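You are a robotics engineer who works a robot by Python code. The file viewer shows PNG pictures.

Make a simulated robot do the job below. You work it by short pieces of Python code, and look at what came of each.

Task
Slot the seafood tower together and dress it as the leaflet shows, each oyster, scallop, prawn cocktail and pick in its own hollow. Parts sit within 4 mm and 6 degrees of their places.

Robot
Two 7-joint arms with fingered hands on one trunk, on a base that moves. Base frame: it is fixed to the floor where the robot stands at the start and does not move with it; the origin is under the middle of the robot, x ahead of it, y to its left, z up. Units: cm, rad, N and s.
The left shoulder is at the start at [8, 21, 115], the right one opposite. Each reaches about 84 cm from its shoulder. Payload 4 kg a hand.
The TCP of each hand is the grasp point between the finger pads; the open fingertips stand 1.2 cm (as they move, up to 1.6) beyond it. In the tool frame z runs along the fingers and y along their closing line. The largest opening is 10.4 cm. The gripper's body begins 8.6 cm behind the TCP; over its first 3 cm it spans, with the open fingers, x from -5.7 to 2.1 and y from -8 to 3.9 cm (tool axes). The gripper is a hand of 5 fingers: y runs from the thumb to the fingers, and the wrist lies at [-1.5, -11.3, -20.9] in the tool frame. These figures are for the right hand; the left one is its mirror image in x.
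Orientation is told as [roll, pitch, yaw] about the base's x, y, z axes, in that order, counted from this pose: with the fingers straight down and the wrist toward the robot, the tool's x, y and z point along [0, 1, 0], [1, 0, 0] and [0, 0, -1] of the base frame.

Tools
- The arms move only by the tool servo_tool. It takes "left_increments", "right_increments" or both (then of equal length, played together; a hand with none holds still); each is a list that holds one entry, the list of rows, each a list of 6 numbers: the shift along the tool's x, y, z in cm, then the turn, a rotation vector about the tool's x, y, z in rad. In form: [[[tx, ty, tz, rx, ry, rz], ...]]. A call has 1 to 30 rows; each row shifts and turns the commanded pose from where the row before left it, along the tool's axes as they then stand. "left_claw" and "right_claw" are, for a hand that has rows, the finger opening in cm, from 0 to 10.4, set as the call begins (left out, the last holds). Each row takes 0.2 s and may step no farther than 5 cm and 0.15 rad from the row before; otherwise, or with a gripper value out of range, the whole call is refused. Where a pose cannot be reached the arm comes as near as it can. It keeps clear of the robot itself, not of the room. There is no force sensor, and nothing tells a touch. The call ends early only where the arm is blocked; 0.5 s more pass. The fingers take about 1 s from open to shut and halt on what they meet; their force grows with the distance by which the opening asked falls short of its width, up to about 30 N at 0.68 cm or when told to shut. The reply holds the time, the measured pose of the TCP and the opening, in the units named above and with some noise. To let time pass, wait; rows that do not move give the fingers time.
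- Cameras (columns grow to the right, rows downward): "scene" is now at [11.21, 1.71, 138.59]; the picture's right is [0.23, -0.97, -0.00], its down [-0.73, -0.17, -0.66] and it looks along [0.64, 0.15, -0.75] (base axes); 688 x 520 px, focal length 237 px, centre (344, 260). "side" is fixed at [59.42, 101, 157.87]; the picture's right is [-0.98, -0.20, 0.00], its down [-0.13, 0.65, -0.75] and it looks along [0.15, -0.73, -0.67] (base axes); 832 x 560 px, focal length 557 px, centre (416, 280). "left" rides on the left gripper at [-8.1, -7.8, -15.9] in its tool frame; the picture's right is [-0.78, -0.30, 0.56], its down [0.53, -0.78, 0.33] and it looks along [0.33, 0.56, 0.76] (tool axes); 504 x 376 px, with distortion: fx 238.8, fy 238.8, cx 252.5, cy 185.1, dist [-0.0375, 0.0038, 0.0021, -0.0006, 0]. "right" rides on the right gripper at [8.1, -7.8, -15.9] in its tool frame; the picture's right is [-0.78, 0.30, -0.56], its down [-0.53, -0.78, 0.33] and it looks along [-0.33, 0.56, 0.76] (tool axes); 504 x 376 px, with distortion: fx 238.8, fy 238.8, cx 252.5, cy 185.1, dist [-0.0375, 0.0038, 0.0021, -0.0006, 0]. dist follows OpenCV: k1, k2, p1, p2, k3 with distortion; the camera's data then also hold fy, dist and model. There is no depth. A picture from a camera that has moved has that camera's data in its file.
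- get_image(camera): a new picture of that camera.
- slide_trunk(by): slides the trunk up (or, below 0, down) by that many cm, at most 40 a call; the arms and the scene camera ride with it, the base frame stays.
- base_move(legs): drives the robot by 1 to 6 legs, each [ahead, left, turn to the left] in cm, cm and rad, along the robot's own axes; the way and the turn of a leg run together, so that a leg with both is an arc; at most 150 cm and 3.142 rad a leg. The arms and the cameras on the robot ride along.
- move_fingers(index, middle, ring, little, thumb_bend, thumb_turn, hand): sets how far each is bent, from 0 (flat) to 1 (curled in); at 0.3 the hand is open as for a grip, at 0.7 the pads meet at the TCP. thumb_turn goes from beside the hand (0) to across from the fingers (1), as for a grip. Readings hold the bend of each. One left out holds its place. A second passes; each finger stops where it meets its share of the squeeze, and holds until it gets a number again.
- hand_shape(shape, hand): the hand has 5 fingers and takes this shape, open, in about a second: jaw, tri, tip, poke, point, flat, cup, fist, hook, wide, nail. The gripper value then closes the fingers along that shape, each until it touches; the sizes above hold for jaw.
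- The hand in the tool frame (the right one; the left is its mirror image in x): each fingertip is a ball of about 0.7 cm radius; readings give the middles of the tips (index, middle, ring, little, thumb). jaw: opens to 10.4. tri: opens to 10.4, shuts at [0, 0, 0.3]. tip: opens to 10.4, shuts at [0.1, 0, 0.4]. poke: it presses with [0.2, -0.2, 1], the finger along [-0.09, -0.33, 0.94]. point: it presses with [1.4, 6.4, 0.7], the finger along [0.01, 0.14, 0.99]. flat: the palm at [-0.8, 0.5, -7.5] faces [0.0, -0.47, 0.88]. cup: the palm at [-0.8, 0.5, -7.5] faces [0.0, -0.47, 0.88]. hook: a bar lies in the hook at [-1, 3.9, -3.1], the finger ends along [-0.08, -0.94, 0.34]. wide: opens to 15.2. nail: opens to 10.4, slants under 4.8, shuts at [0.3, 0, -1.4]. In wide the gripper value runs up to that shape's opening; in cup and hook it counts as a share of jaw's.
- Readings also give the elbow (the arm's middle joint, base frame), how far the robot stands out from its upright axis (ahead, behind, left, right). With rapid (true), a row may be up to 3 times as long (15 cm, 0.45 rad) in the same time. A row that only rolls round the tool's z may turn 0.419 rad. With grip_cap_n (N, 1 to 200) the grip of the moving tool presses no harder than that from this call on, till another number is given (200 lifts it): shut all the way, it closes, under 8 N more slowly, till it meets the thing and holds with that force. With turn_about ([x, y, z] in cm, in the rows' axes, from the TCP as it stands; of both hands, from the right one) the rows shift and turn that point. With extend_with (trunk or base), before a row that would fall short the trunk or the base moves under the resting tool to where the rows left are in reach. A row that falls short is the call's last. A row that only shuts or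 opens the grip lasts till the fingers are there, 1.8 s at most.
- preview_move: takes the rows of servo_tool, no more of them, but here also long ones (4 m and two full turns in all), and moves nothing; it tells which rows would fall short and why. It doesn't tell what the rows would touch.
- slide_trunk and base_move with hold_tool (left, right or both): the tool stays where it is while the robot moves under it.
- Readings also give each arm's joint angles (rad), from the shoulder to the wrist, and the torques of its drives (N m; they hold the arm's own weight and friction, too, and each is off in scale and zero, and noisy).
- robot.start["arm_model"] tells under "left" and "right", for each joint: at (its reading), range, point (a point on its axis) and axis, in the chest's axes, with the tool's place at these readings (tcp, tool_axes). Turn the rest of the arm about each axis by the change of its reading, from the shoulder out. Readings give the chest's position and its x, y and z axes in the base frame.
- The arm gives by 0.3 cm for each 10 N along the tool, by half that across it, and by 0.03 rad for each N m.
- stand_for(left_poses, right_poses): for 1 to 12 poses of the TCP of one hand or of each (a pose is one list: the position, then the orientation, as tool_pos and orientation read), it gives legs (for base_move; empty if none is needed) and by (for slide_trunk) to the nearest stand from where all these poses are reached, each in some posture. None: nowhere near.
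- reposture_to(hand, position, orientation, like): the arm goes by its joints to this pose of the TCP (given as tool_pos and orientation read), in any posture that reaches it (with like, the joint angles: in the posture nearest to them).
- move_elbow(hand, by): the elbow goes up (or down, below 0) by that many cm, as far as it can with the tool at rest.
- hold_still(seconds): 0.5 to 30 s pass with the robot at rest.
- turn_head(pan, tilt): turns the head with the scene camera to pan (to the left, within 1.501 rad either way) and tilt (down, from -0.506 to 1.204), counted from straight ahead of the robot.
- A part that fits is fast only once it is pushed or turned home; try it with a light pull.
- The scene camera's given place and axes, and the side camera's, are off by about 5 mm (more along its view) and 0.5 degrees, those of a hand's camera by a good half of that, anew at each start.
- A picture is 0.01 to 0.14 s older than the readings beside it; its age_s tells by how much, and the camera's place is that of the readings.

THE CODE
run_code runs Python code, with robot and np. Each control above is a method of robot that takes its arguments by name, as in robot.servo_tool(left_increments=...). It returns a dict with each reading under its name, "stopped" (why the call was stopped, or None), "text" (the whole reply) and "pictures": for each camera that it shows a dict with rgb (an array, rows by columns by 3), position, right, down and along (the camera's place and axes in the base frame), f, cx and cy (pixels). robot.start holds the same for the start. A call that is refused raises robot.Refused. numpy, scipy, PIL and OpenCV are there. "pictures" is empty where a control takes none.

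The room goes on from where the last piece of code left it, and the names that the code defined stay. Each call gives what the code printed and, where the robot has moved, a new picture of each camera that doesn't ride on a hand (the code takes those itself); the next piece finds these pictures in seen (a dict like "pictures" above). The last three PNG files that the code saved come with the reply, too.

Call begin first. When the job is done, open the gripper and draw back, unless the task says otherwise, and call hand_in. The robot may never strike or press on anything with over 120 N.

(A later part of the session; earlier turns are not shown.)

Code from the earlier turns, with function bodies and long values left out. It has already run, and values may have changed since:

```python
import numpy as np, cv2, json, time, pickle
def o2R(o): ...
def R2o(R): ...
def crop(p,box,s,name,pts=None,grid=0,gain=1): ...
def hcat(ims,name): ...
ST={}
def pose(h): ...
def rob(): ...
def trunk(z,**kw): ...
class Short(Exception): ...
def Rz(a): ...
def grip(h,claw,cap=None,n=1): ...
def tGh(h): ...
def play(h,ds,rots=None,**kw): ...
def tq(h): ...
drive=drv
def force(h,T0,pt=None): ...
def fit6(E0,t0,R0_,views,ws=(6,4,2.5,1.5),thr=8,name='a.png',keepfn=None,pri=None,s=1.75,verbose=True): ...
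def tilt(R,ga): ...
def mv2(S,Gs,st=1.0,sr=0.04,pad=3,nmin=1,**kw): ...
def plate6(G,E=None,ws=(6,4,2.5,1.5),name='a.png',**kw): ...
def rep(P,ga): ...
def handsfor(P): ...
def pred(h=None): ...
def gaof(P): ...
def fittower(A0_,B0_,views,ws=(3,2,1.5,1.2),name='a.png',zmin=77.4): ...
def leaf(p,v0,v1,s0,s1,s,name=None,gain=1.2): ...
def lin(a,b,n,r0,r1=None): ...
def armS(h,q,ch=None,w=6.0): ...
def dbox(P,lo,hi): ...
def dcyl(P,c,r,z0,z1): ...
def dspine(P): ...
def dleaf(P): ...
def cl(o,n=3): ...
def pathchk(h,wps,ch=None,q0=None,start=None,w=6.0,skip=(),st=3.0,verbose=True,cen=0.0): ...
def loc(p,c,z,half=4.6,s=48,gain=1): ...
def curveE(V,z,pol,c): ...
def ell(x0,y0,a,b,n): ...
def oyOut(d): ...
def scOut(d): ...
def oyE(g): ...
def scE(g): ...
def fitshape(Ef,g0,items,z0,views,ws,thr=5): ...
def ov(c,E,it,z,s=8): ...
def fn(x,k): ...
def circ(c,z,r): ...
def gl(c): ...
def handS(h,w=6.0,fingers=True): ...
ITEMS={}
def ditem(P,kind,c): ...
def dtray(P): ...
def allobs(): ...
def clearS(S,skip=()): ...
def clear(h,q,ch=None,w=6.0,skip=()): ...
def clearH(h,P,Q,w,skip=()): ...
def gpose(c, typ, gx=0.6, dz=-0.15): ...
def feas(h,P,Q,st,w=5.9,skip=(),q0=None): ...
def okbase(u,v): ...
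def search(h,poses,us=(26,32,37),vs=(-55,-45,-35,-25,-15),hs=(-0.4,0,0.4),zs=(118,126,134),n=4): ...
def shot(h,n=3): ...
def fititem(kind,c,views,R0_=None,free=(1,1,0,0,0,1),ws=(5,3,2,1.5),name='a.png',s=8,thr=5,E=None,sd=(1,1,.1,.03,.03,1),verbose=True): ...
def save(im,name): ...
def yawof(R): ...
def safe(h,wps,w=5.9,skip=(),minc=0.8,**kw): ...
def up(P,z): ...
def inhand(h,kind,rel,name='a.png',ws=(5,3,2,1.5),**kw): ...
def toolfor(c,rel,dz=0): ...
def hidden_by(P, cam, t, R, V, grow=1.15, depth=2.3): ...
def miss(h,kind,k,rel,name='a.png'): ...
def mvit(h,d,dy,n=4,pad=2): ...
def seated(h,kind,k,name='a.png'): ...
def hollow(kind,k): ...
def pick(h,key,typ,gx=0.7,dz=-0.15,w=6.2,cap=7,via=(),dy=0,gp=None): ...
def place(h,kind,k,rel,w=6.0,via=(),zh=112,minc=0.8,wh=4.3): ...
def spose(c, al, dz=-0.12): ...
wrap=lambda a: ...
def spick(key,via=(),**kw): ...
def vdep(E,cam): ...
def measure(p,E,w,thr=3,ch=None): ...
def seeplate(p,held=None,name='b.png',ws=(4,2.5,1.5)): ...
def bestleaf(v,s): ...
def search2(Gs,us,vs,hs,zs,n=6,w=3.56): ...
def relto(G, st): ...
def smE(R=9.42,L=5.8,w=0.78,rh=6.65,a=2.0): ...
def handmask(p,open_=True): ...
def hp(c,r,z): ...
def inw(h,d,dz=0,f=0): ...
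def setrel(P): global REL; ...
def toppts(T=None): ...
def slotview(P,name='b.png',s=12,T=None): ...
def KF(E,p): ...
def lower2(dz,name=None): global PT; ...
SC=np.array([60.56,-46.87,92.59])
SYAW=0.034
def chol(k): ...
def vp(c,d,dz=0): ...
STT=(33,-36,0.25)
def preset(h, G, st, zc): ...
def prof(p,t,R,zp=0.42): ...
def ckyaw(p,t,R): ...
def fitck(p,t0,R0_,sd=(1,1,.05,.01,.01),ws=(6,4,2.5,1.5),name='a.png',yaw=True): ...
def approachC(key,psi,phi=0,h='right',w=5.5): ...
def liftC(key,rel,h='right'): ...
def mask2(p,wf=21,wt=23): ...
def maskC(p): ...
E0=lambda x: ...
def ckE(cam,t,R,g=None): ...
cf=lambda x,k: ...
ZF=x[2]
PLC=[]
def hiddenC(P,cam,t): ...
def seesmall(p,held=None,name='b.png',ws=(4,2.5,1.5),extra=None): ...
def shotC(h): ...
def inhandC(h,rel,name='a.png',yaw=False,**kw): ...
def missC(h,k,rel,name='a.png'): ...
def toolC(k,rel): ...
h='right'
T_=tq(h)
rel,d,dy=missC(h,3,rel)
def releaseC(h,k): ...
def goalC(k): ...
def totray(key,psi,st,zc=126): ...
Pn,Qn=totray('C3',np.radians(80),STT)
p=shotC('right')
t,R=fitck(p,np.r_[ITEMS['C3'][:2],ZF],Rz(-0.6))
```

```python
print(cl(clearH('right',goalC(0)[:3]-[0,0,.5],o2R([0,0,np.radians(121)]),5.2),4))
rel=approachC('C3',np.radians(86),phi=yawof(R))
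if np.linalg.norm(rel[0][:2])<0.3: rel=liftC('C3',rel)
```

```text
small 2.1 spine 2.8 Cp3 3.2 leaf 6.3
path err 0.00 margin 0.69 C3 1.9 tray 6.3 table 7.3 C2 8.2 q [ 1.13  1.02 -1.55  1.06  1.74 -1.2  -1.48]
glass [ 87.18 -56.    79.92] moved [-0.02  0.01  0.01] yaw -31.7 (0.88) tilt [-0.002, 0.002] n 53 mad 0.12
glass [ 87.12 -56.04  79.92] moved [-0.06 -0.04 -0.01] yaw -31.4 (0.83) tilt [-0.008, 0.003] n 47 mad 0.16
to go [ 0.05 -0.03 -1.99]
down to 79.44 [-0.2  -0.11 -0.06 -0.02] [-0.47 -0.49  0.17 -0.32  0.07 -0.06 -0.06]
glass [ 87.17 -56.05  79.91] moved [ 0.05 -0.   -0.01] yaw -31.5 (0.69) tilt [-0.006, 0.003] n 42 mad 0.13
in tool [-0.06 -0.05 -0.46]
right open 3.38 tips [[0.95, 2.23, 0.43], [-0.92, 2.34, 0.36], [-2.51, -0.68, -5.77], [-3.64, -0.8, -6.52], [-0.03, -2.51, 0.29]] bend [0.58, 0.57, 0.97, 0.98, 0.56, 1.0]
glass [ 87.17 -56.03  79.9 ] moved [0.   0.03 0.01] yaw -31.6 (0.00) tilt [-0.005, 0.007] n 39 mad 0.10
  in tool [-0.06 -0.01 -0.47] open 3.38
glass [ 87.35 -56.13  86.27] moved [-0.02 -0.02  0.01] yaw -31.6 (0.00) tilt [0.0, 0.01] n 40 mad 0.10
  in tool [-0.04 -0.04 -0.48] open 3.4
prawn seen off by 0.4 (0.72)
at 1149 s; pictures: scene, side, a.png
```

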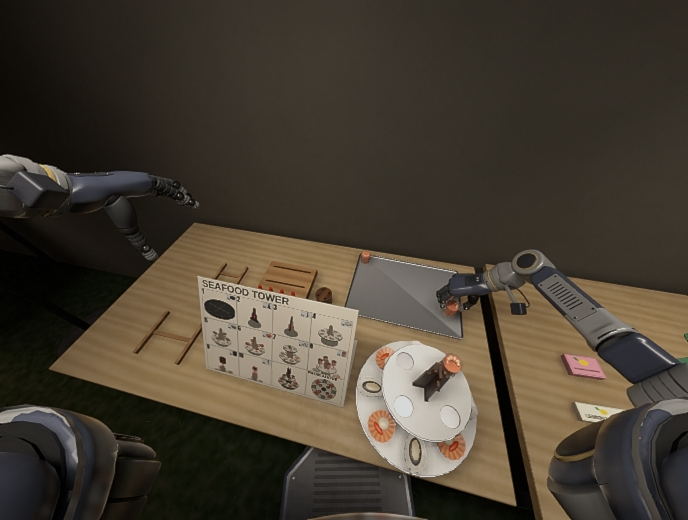

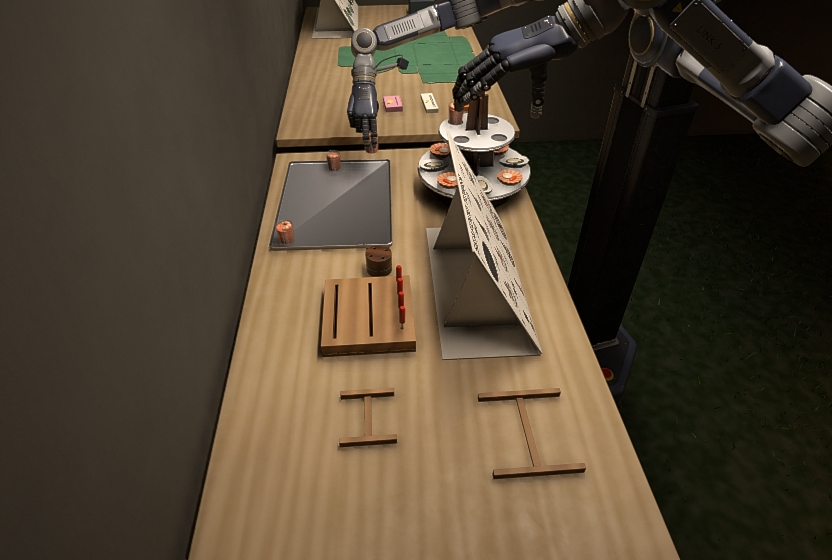

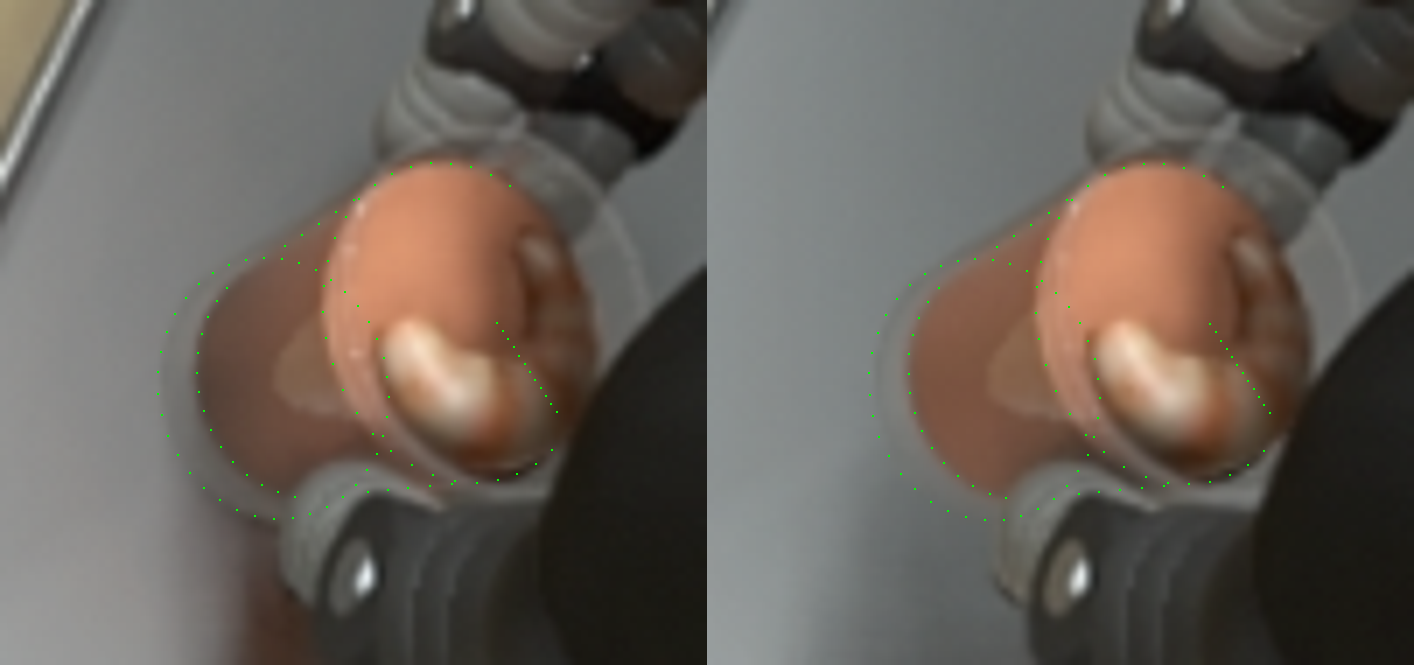

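```python
def totower(k,rel,legs,zc=138,h='right',via=()):
    G=toolC(k,rel); print(G[0],R2o(G[1]),cl(clearH(h,*G,5.2),3))
    t,R=pose(h); safe(h,[(up(t,112.3-(zc-rob()[3])),R)],w=3.4,st=1.5,pad=1,quiet=True)
    trunk(zc); print(pose(h)[0])
    for l in legs: drive(*l)
    safe(h,list(via)+[(up(G[0],112),G[1])],w=3.4,st=2.0,sr=0.1,pad=1)
    safe(h,[(G[0]+[0,0,3.2],G[1])],w=3.4,st=1.2,pad=2)
    return missC(h,k,rel)
def setC(k,rel,d,dy,h='right'):
    if np.linalg.norm(d[:2])>0.8 or abs(dy)>0.1: raise Short('large miss')
    mvit(h,d+[0,0,1.35],dy*(abs(dy)>0.012)); rel,d,dy=missC(h,k,rel,name=None)
    for i in range(3):
        if np.linalg.norm(d[:2])<0.13 and abs(dy)<0.025: break
        mvit(h,np.r_[d[:2],d[2]+1.2],dy*(abs(dy)>0.012),n=2); rel,d,dy=missC(h,k,rel,name=None)
    else: raise Short('cannot align')
    T_=tq(h); mvit(h,np.r_[d[:2]*0.6,d[2]+0.45],0,n=3); rel,d,dy=missC(h,k,rel,name=None); print('  F',force(h,T_))
    if d[2]<-0.7 or np.linalg.norm(d[:2])>0.22: raise Short('did not enter')
    T_=tq(h); mvit(h,np.r_[d[:2]*0.5,d[2]+0.07],0,n=2); rel,d,dy=missC(h,k,rel,name=None); print('  F',force(h,T_))
    if d[2]<-0.25: raise Short('not down')
    releaseC(h,k)
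rel,d,dy=totower(0,rel,[(14,-46,0.25),(11,-66,0.7)])
setC(0,rel,d,dy)
```

```text
[ 65.   -42.04  95.87] [0.   0.   2.09] small 2.1 spine 2.7 Cp3 3.2
path err 0.00 margin 0.58 C2 10.9 tray 11.6 table 12.7 big 13.0 q [ 1.19  1.29 -1.38  1.31  1.86 -1.42 -1.19]
robot [ 32.52 -36.18   0.25 137.9 ]
[ 87.27 -55.89 112.13]
robot [ 13.87 -46.08   0.25 138.03]
robot [ 11.31 -65.65   0.7  137.94]
path err 0.00 margin 0.65 spine 8.1 Cp3 13.5 leaf 14.2 small 18.3 q [ 0.69  1.31 -1.35  1.12  1.8  -1.31 -1.06]
right pos [ 64.96 -42.13 112.15] ori [-0.006, 0.002, 2.091] open 3.40 err [-0.05 -0.09  0.15] 0.006 q [ 0.72  1.36 -1.43  1.14  1.87 -1.26 -1.06] elb [ 59.72 -79.01 131.44] t 1162
path err 0.00 margin 0.76 spine 2.9 Cp3 4.7 small 5.3 leaf 6.9 q [ 0.64  1.08 -1.39  0.93  1.7  -1.17 -1.29]
right pos [ 64.87 -41.96  99.04] ori [0.003, -0.001, 2.09] open 3.29 err [-0.13  0.08 -0.03] 0.003 q [ 0.65  1.14 -1.51  0.94  1.81 -1.11 -1.28] elb [ 57.85 -77.27 125.38] t 1165
glass [ 65.   -41.99  99.49] moved [ 0.1  -0.01  0.02] yaw 1.9 (0.00) tilt [0.009, 0.013] n 32 mad 0.15
  in tool [-0.12 -0.1  -0.5 ] open 3.29
tier seen at [-0.05 -0.02  0.03] yaw 0.003 n 129 mad 0.22
  foot to go [ 0.04 -0.   -3.11] dyaw 0.003
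glass [ 65.11 -42.07  97.78] moved [ 0.01 -0.03  0.03] yaw 2.0 (0.00) tilt [0.008, 0.016] n 31 mad 0.15
  in tool [-0.11 -0.13 -0.53] open 3.29
tier seen at [-0.02 -0.02  0.01] yaw 0.004 n 117 mad 0.18
  foot to go [-0.05  0.08 -1.41] dyaw 0.004
glass [ 65.03 -42.1   96.78] moved [-0.01  0.    0.01] yaw 1.9 (0.00) tilt [0.018, 0.016] n 28 mad 0.13
  in tool [-0.1  -0.12 -0.53] open 3.29
tier seen at [-0.04 -0.04  0.01] yaw 0.003 n 114 mad 0.21
  foot to go [ 0.06  0.08 -0.42] dyaw 0.004
  F [-1.81 -1.42  1.7 ]
glass [ 65.03 -42.08  96.43] moved [-0.01 -0.02  0.01] yaw 2.0 (0.00) tilt [0.012, -0.001] n 27 mad 0.12
  in tool [-0.09 -0.13 -0.55] open 3.29
tier seen at [-0.05 -0.06 -0.01] yaw 0.003 n 102 mad 0.19
  foot to go [ 0.02 -0.03 -0.09] dyaw 0.002
  F [ 1.    1.7  -3.25]
right open 5.13 tips [[0.85, 3.12, 0.5], [-0.93, 3.23, 0.46], [-2.5, -0.77, -5.59], [-3.72, -0.69, -6.43], [-0.05, -3.47, 0.29]] bend [0.5, 0.5, 0.95, 0.97, 0.5, 1.0]
glass [ 65.04 -42.16  96.49] moved [ 0.01 -0.08  0.06] yaw 4.0 (0.85) tilt [0.009, -0.008] n 27 mad 0.09
glass [ 65.08 -42.17  96.5 ] moved [ 0.04 -0.01  0.01] yaw 2.4 (0.93) tilt [-0.005, -0.0] n 47 mad 0.11
tier seen at [-0.04 -0.04 -0.03] yaw 0.003 n 130 mad 0.17
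PLACED off by [ 0.08 -0.1   0.18] yaw off 0.3 deg
at 1172 s; pictures: scene, side, a.png, b.png
```

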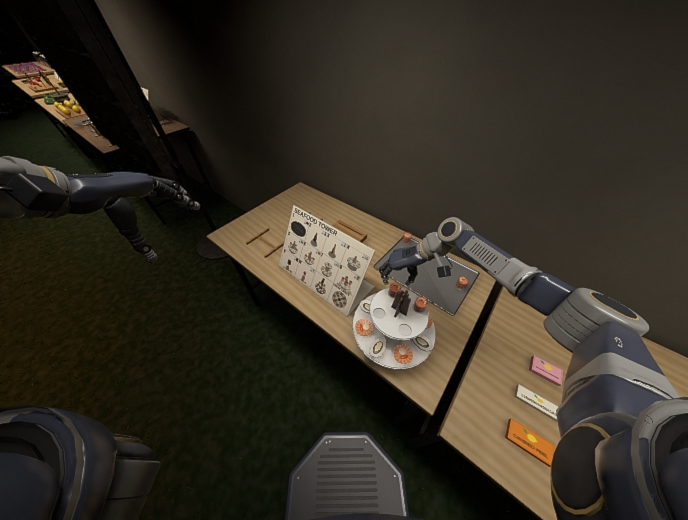

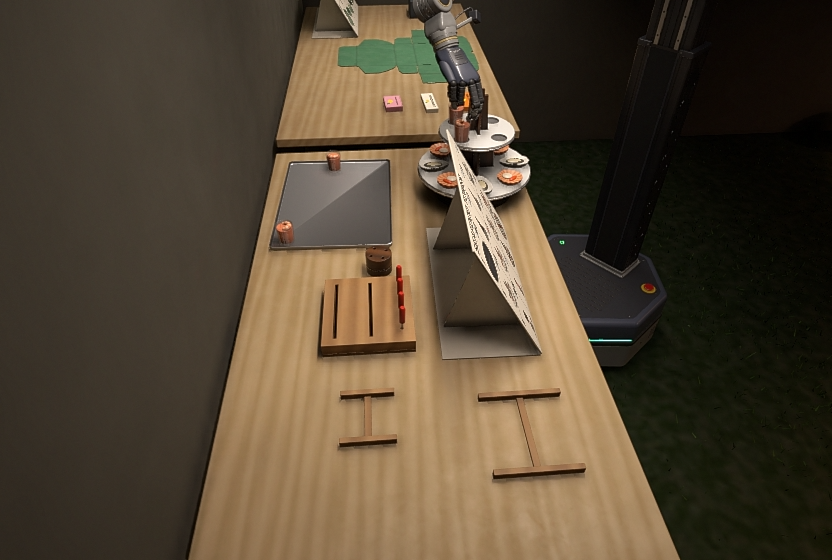

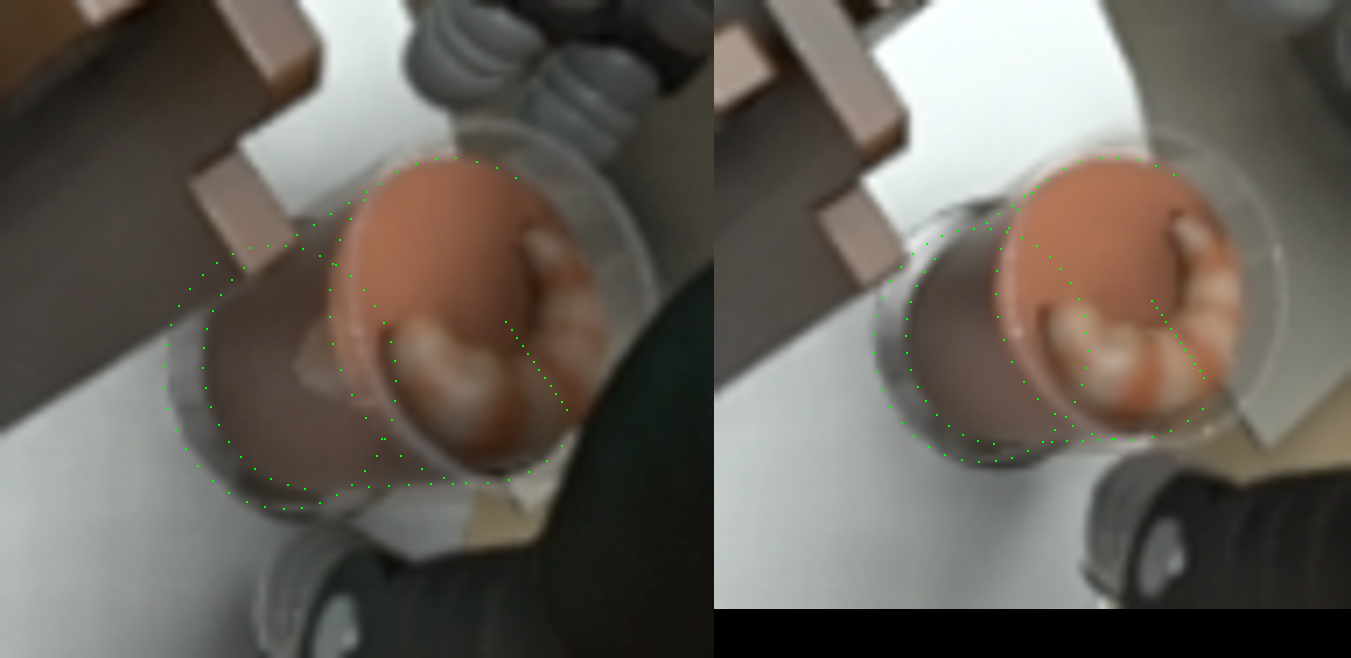

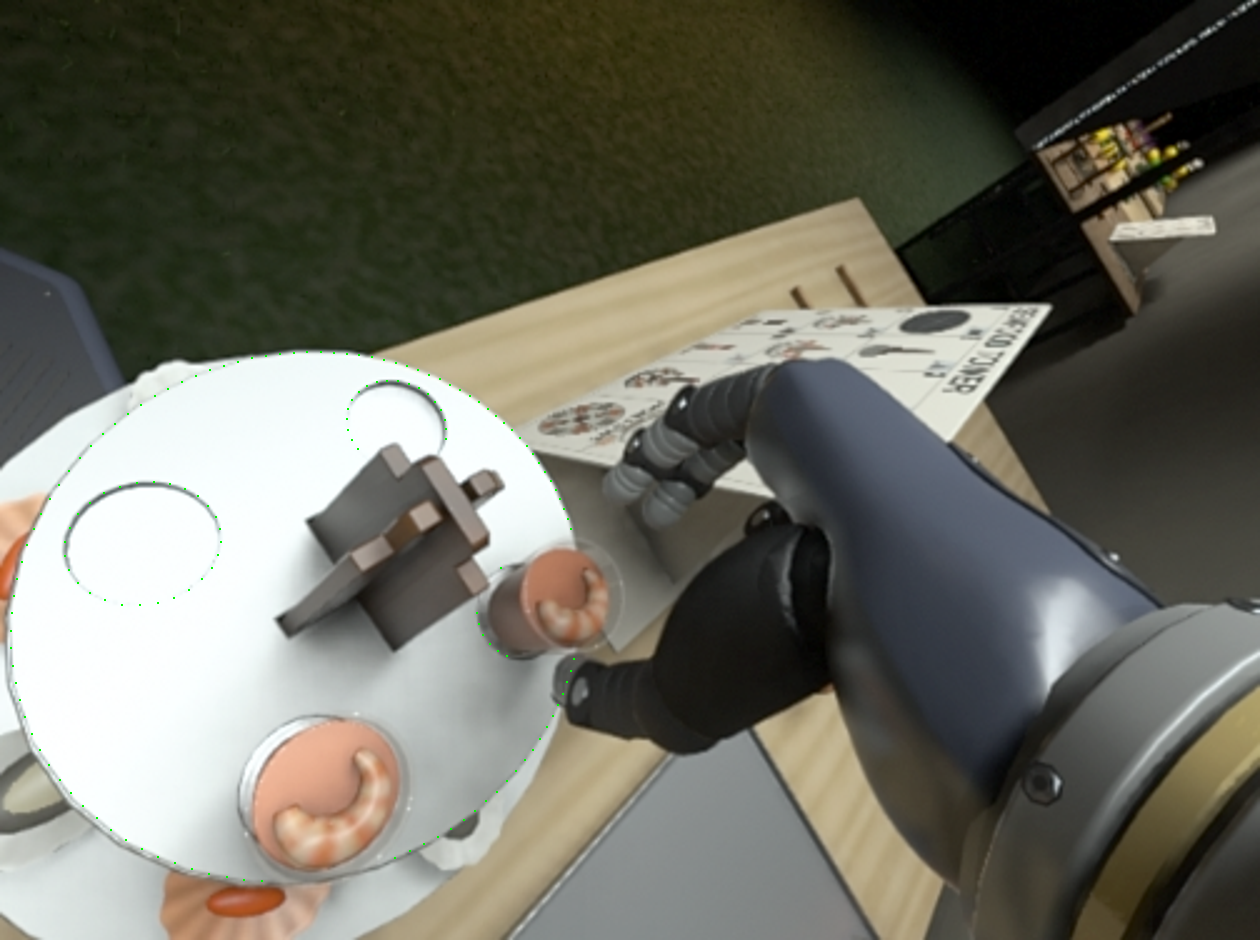

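```python
def goalC(k):
    c=chol(k); return np.array([c[0],c[1],SC[2]+3.81,SYAW])
Pn,Qn=totray('C2',np.radians(45),STT); print(Pn)
drive(14,-46,0.25)
Pn,Qn=preset('right',vp(up(ITEMS['C2'][:3],112),45),STT,rob()[3]-3)
safe('right',[(up(Pn,112),Qn)],w=5.2,pad=1,quiet=True)
drive(*STT); trunk(126)
safe('right',[vp(ITEMS['C2'],45,8)],w=5.5,pad=2,claw=5.5)
p=shotC('right'); t,R=fitck(p,np.r_[ITEMS['C2'][:2],ZF],Rz(1.57)); crop(p,None,2,'b.png')
```

```text
path err 0.00 margin 0.68 spine 3.1 Cp0 3.9 Cp3 5.8 leaf 8.1 q [ 0.69  1.3  -1.33  1.11  1.78 -1.32 -1.06]
[ 79.63 -57.56 112.  ]
robot [ 13.97 -46.16   0.25 137.89]
path err 0.00 margin 0.76 spine 13.3 Cp3 14.9 Cp0 15.3 small 18.6 q [ 1.11  1.29 -1.34  1.18  1.56 -1.11 -0.58]
robot [ 33.14 -35.98   0.25 137.84]
robot [ 32.91 -36.07   0.25 126.28]
path err 0.00 margin 0.75 C2 7.0 tray 11.4 wall 11.5 table 12.8 q [ 1.08  1.12 -1.46  1.03  1.56 -0.91 -0.76]
right pos [ 97.88 -58.52  88.81] ori [-0.002, 0.001, 0.786] open 5.37 err [-0.21  0.09  0.01] 0.002 q [ 1.1   1.18 -1.56  1.06  1.64 -0.86 -0.73] elb [ 62.59 -76.64 114.79] t 1186
glass [ 98.09 -58.57  79.89] moved [ 0.    0.05 -0.02] yaw 90.2 (0.91) tilt [0.009, 0.002] n 55 mad 0.11
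at 1186 s; pictures: scene, side, a.png, b.png
```

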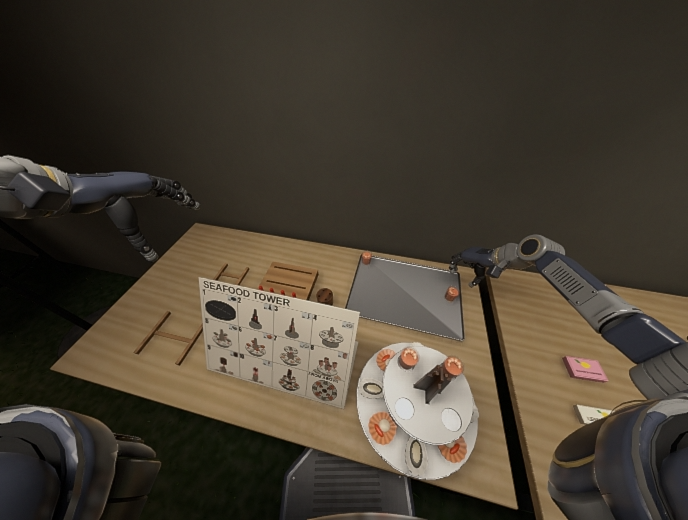

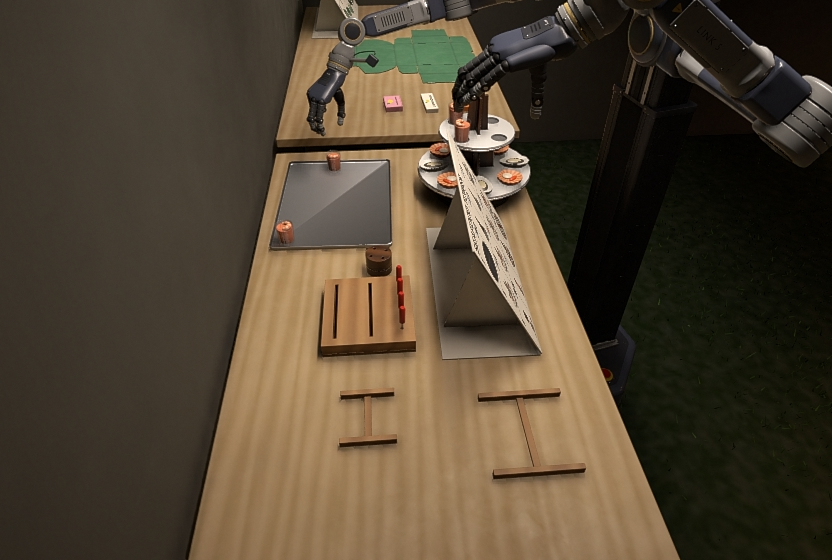

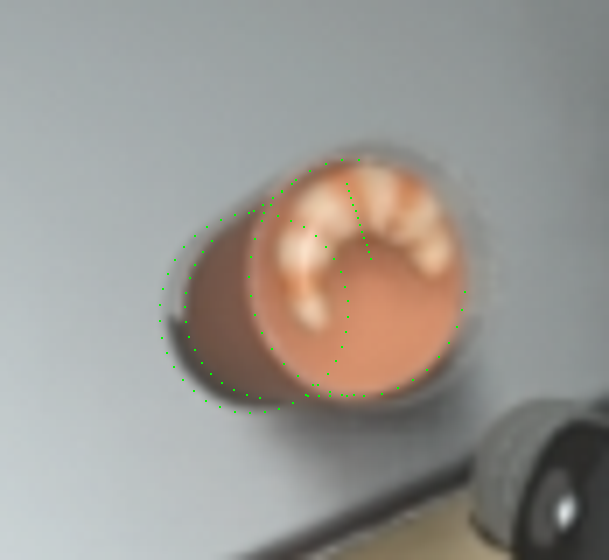

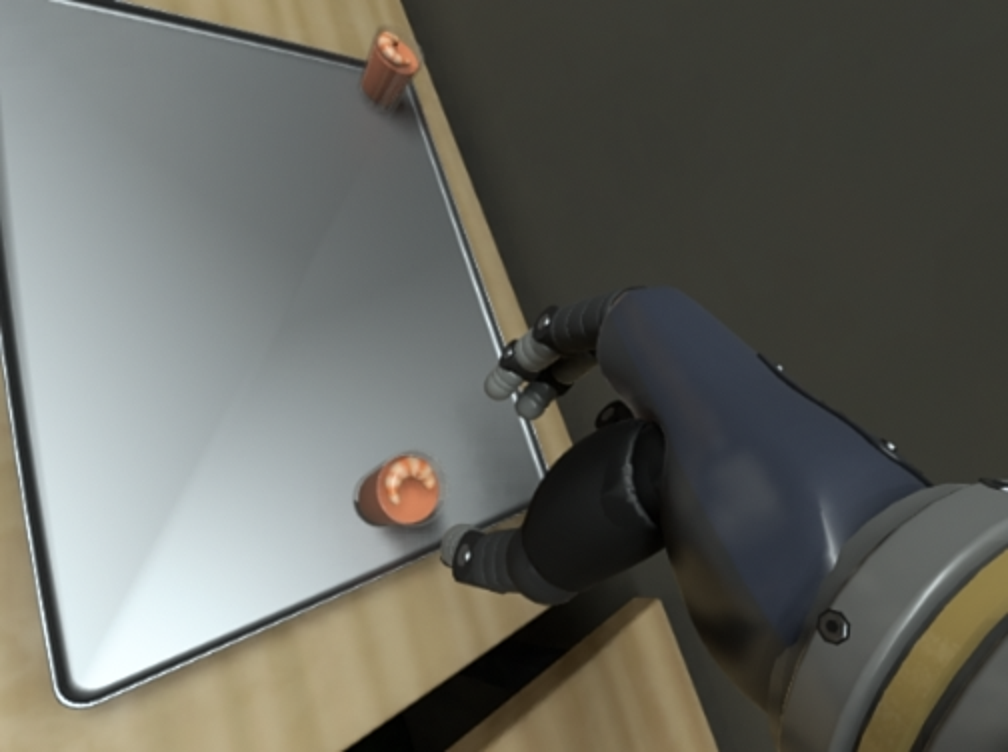

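```python
print(cl(clearH('right',goalC(2)[:3]-[0,0,.5],o2R([0,0,np.radians(-41)]),5.2),4))
rel=approachC('C2',np.radians(47),phi=yawof(R))
if np.linalg.norm(rel[0][:2])<0.3: rel=liftC('C2',rel)
G=toolC(2,rel); _=search('right',[(G[0],G[1]),(up(G[0],112),G[1])],us=(0,6),vs=(-36,-25),hs=(-0.3,-0.1),zs=(138,142),n=4)
```

```text
small 2.2 Cp3 3.1 spine 3.1 Cp0 9.9
path err 0.00 margin 0.81 C2 1.9 tray 6.0 table 7.3 wall 11.4 q [ 1.02  1.05 -1.48  0.87  1.64 -0.85 -0.94]
glass [ 98.04 -58.54  79.9 ] moved [-0.05  0.07 -0.01] yaw 89.2 (0.87) tilt [-0.003, 0.003] n 55 mad 0.08
glass [ 98.02 -58.54  79.93] moved [-0.02  0.    0.03] yaw 88.7 (0.86) tilt [-0.004, 0.001] n 54 mad 0.15
to go [ 0.03 -0.08 -2.09]
down to 79.37 [ 0.02 -0.05 -0.01 -0.12] [ 0.11 -0.52 -0.69  0.29  0.02  0.05  0.02]
glass [ 97.96 -58.52  79.91] moved [-0.06  0.02 -0.02] yaw 88.2 (0.81) tilt [-0.009, 0.006] n 43 mad 0.16
in tool [ 0.02 -0.01 -0.54]
right open 3.21 tips [[0.89, 2.28, 0.4], [-0.86, 2.21, 0.37], [-2.44, -0.78, -5.79], [-3.58, -0.79, -6.39], [-0.01, -2.6, 0.28]] bend [0.58, 0.57, 0.97, 0.98, 0.57, 1.0]
glass [ 97.84 -58.68  79.89] moved [-0.09 -0.16 -0.01] yaw 88.2 (0.00) tilt [-0.011, -0.006] n 32 mad 0.10
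  in tool [-0.02 -0.18 -0.53] open 3.21
glass [ 98.11 -58.62  86.58] moved [-0.01 -0.01 -0.01] yaw 88.2 (0.00) tilt [-0.012, 0.006] n 30 mad 0.14
  in tool [-0.02 -0.19 -0.52] open 3.11
prawn seen off by 0.4 (0.84)
  (0, -36, -0.3, 138) 8.0 | m 0.72 spine 13.7 [-0.05  1.05 -1.5   0.94  0.44 -1.29  1.6 ] | m 0.48 spine 27.4 [ 0.03  1.43 -1.56  1.2   0.8  -1.53  1.58]
  (0, -36, -0.3, 142) 8.0 | m 0.79 spine 13.7 [-0.1   0.99 -1.48  0.82  0.38 -1.19  1.61] | m 0.52 spine 27.4 [ 0.03  1.33 -1.55  1.16  0.69 -1.49  1.59]
  (0, -36, -0.1, 142) 8.0 | m 0.71 spine 13.7 [ 0.25  0.92 -1.54  1.07  0.3  -1.3   1.67] | m 0.46 spine 27.4 [ 0.33  1.35 -1.63  1.39  0.72 -1.55  1.71]
  (0, -25, -0.3, 138) 8.0 | m 0.83 spine 13.7 [ 0.25  1.04 -1.54  1.04  0.43 -1.18  1.44] | m 0.58 spine 27.4 [ 0.31  1.41 -1.54  1.28  0.77 -1.43  1.41]
at 1196 s; pictures: scene, side, a.png
```

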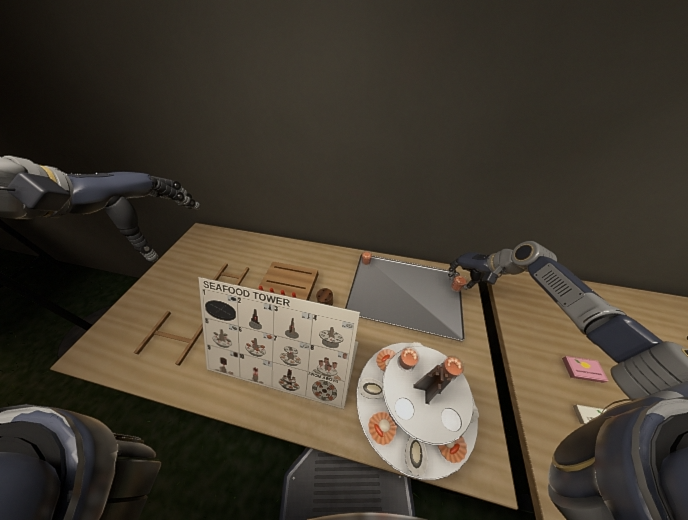

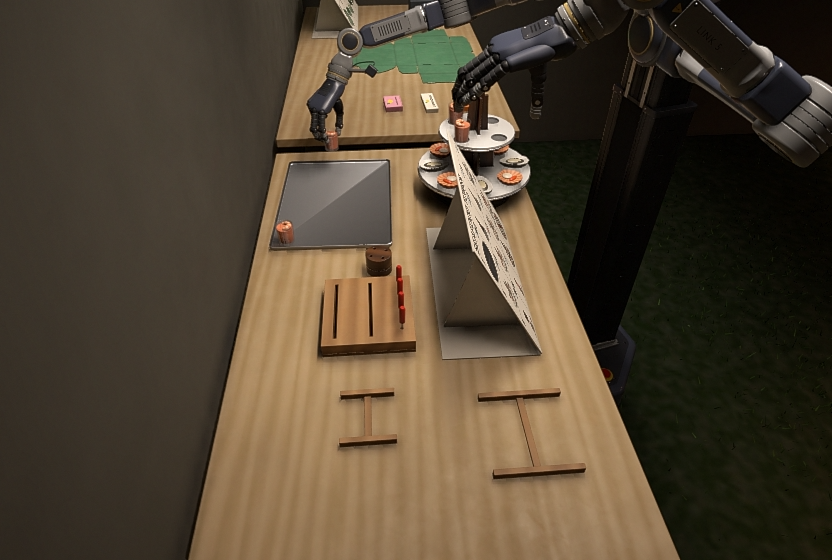

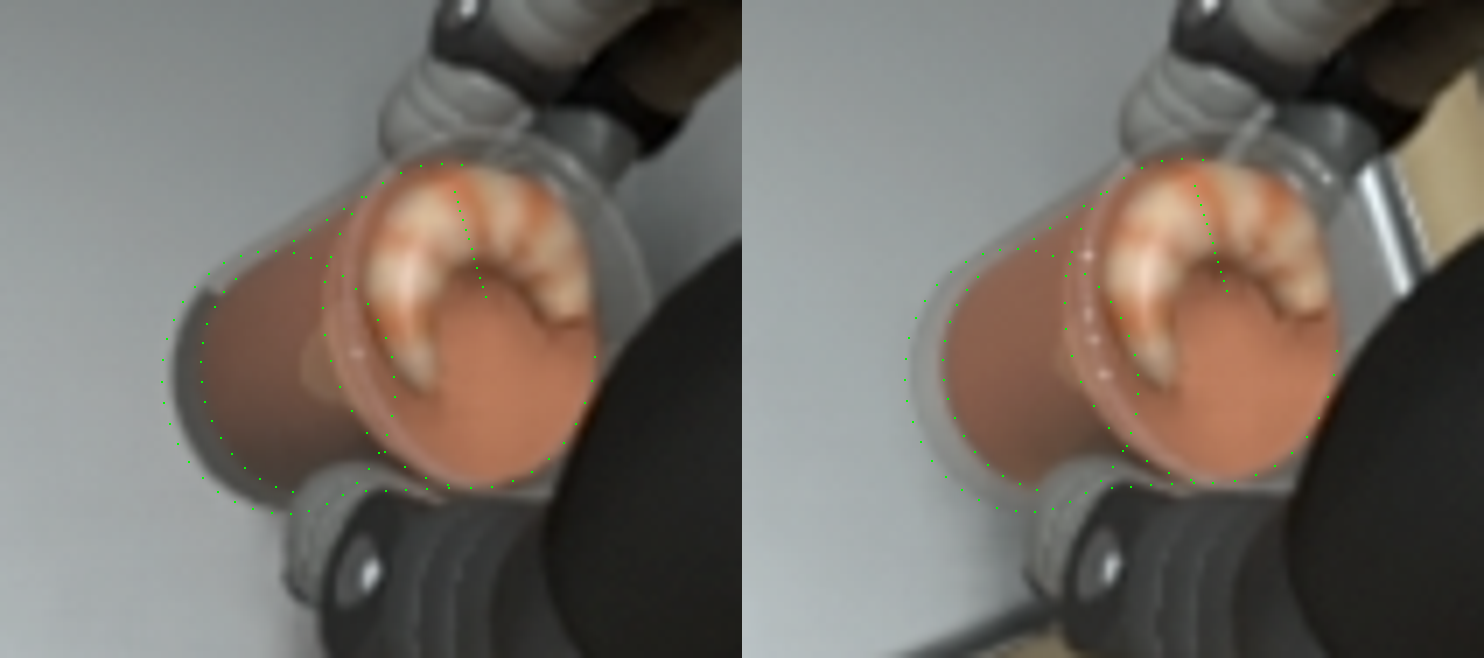

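```python
rel,d,dy=totower(2,rel,[(0,-27,-0.25)])
setC(2,rel,d,dy)
```

```text
[ 56.23 -51.79  95.88] [ 0.    0.   -0.69] small 2.2 Cp3 2.9 spine 3.1
path err 0.00 margin 0.77 wall 11.3 tray 11.6 table 12.9 spine 17.8 q [ 1.09  1.32 -1.36  1.14  1.62 -1.12 -0.63]
robot [ 32.91 -36.11   0.25 138.06]
[ 98.08 -58.48 112.17]
robot [ -0.06 -27.26  -0.24 138.12]
path err 0.00 margin 0.53 spine 9.1 Cp3 14.2 Cp0 16.8 small 18.3 q [ 0.35  1.4  -1.54  1.34  0.76 -1.48  1.47]
right pos [ 56.1  -51.81 112.05] ori [-0.005, 0.004, -0.688] open 3.15 err [-0.12 -0.02  0.05] 0.007 q [ 0.35  1.49 -1.64  1.36  0.86 -1.44  1.53] elb [ 25.95 -67.92 135.66] t 1208
path err 0.00 margin 0.61 spine 3.1 Cp3 4.2 small 5.4 Cp0 9.8 q [ 0.31  1.19 -1.69  1.17  0.59 -1.25  1.57]
right pos [ 56.51 -51.78  99.04] ori [-0.002, -0.003, -0.687] open 3.15 err [ 0.28  0.01 -0.04] 0.005 q [ 0.29  1.26 -1.8   1.17  0.67 -1.21  1.64] elb [ 25.82 -66.02 129.1 ] t 1210
glass [ 56.34 -51.73  99.55] moved [-0.02 -0.02 -0.  ] yaw 2.1 (0.00) tilt [-0.031, 0.001] n 25 mad 0.17
  in tool [-0.05 -0.19 -0.52] open 3.15
tier seen at [-0.17  0.11  0.01] yaw -0.002 n 121 mad 0.45
  foot to go [-0.61  0.18 -3.15] dyaw -0.004
glass [ 55.71 -51.54  97.78] moved [-0.   -0.   -0.01] yaw 1.6 (0.00) tilt [-0.029, -0.006] n 26 mad 0.15
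  in tool [-0.05 -0.2  -0.51] open 3.15
tier seen at [-0.14  0.16  0.02] yaw -0.003 n 122 mad 0.45
  foot to go [ 0.06  0.   -1.36] dyaw 0.004
glass [ 55.67 -51.55  96.85] moved [ 0.   -0.01 -0.  ] yaw 1.6 (0.00) tilt [-0.026, -0.008] n 26 mad 0.15
  in tool [-0.06 -0.19 -0.51] open 3.15
tier seen at [-0.18  0.09 -0.01] yaw -0.002 n 120 mad 0.41
  foot to go [ 0.08 -0.07 -0.46] dyaw 0.004
  F [ 1.66  0.65 -1.03]
glass [ 55.76 -51.61  96.51] moved [ 0.    0.01 -0.  ] yaw 1.6 (0.00) tilt [-0.023, -0.007] n 28 mad 0.13
  in tool [-0.05 -0.19 -0.51] open 3.15
tier seen at [-0.07  0.13 -0.04] yaw 0.000 n 118 mad 0.32
  foot to go [ 0.12  0.02 -0.15] dyaw 0.006
  F [-1.69 -0.3   1.89]
right open 5.27 tips [[0.92, 3.31, 0.42], [-0.96, 3.32, 0.37], [-2.53, -0.76, -5.64], [-3.67, -0.76, -6.27], [-0.02, -3.6, 0.29]] bend [0.5, 0.5, 0.95, 0.97, 0.51, 1.0]
glass [ 55.84 -51.74  96.09] moved [ 0.08 -0.13 -0.43] yaw 2.5 (0.75) tilt [0.002, -0.0] n 33 mad 0.16
glass [ 55.79 -51.82  96.1 ] moved [-0.05 -0.08  0.01] yaw -40.2 (0.55) tilt [0.006, 0.003] n 47 mad 0.19
tier seen at [-0.19  0.09  0.07] yaw -0.001 n 129 mad 0.39
PLACED off by [-0.08 -0.23 -0.38] yaw off -42.1 deg
at 1218 s; pictures: scene, side, a.png, b.png
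```

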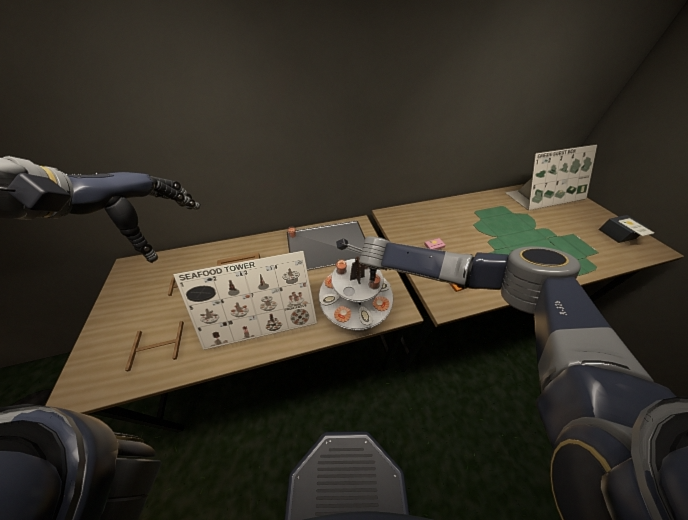

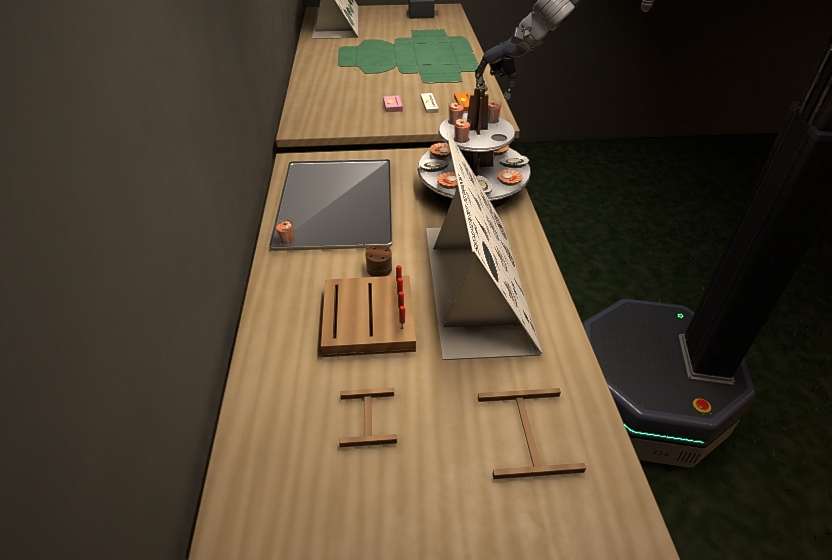

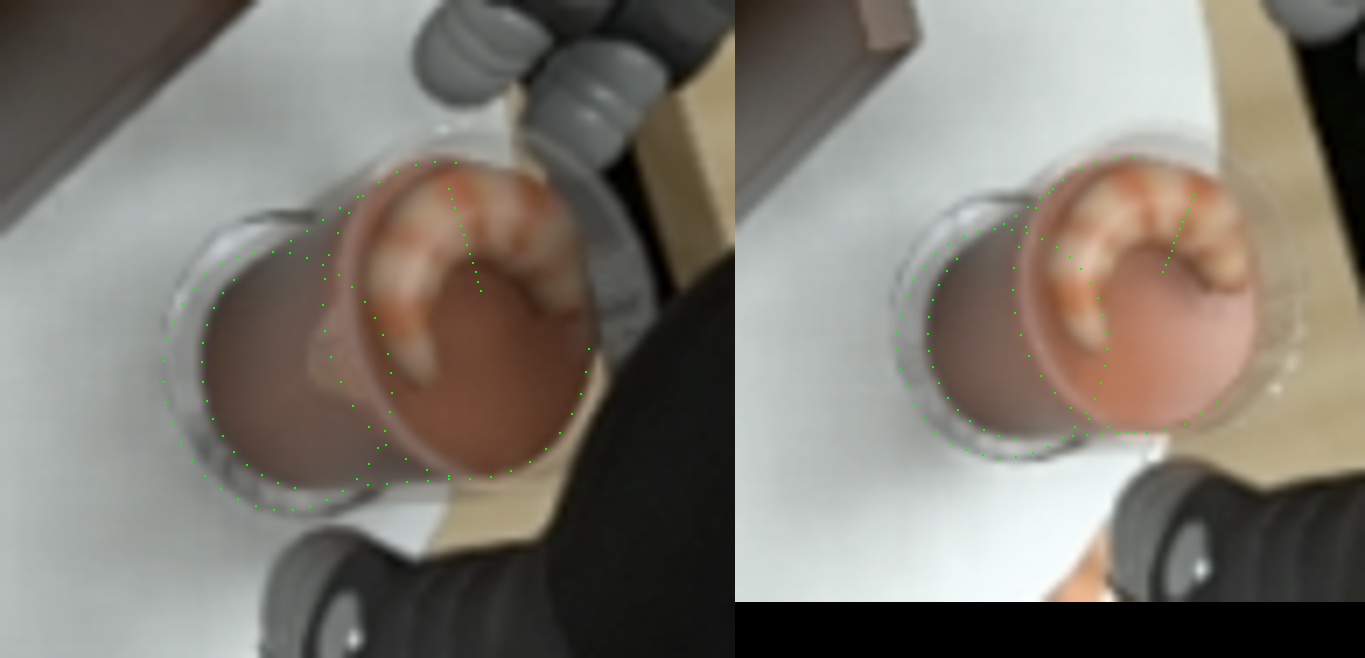

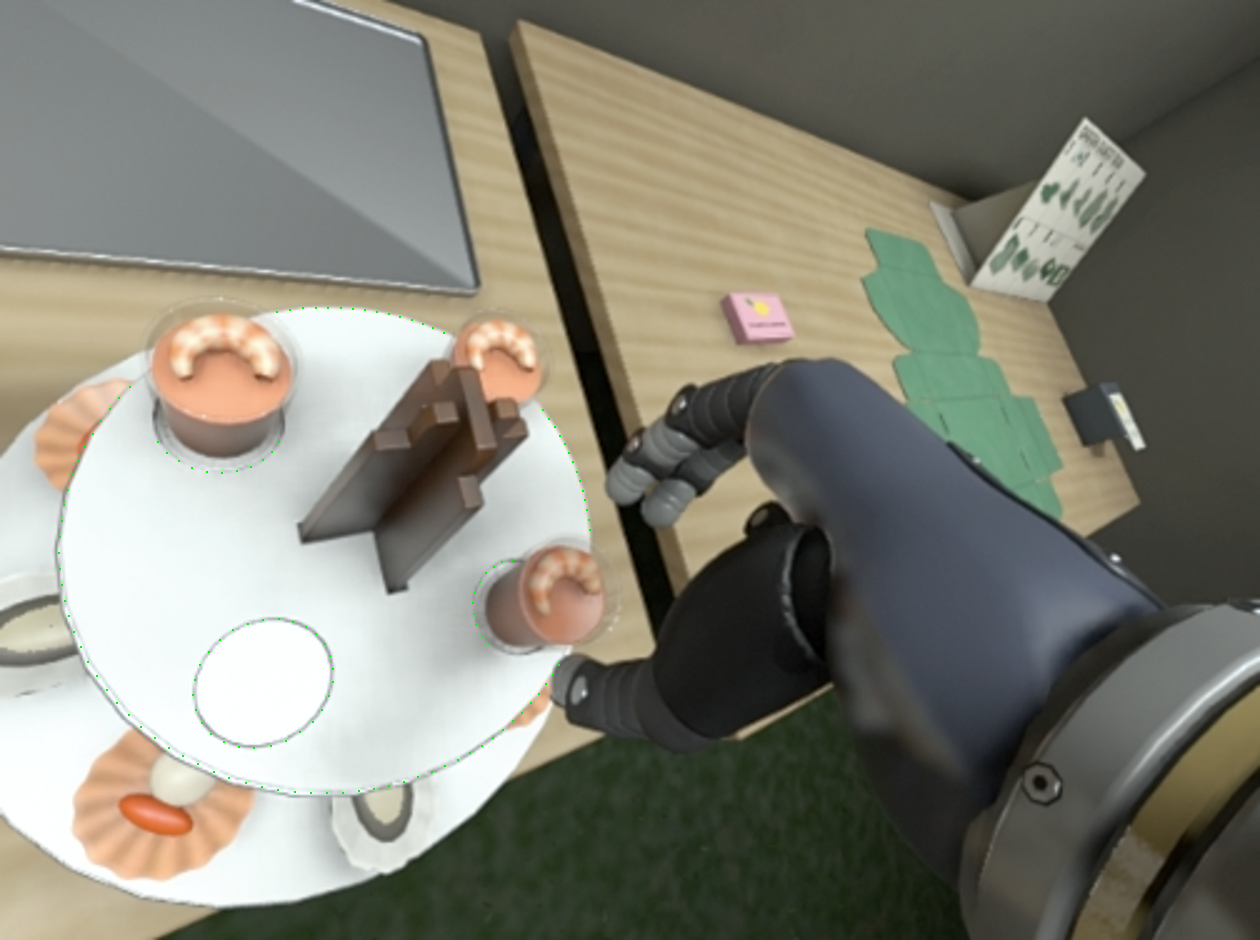

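```python
ST1=(38.5,-35,0.5)
Pn,Qn=totray('C1',np.radians(55),ST1); print(Pn)
drive(5,-35,0.3)
Pn,Qn=preset('right',vp(up(ITEMS['C1'][:3]+[-6,-3,0],112),55),ST1,rob()[3]); print(Pn)
safe('right',[(up(Pn,112),Qn)],w=5.2,pad=1,quiet=True)
drive(25,-35,0.5); drive(*ST1); trunk(125)
print(cl(clear('right',np.array(ST['right_joint angles']))),cl(clear('left',np.array(ST['left_joint angles']))))
safe('right',[vp(ITEMS['C1']+[-3,-2,0,0],55,8)],w=5.5,pad=2,claw=5.5)
p=shotC('right'); t,R=fitck(p,np.r_[ITEMS['C1'][:2],ZF],Rz(3.14)); crop(p,None,2,'b.png')
```

```text
path err 0.00 margin 0.55 spine 3.7 Cp2 4.5 Cp3 6.4 small 9.3 q [ 0.36  1.44 -1.6   1.37  0.8  -1.46  1.52]
[ 57.23 -67.64 112.  ]
robot [  4.72 -34.88   0.3  137.18]
[ 68.14 -41.51 112.  ]
path err 0.00 margin 0.66 spine 9.0 leaf 9.2 Cp0 13.5 Cp3 14.5 q [ 0.97  1.38 -1.5   1.42  1.39 -0.96 -0.02]
robot [ 25.27 -34.9    0.5  137.53]
robot [ 38.72 -34.95   0.5  137.51]
robot [ 38.49 -34.86   0.5  125.24]
wall 7.9 spine 15.2 C1 18.1 leaf 20.7 small 39.6 spine 39.8
path err 0.00 margin 0.77 wall 4.5 C1 6.9 tray 11.3 spine 12.6 q [ 0.87  1.19 -1.6   1.14  1.36 -0.76 -0.21]
right pos [104.95 -27.98  88.56] ori [0.003, 0.001, 0.962] open 5.49 err [-0.04  0.12 -0.24] 0.004 q [ 0.86  1.28 -1.72  1.16  1.47 -0.69 -0.18] elb [ 81.27 -61.55 116.61] t 1234
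glass [107.95 -26.03  79.89] moved [-0.04  0.07 -0.02] yaw -171.8 (0.77) tilt [-0.007, -0.004] n 59 mad 0.13
at 1234 s; pictures: scene, side, a.png, b.png
```

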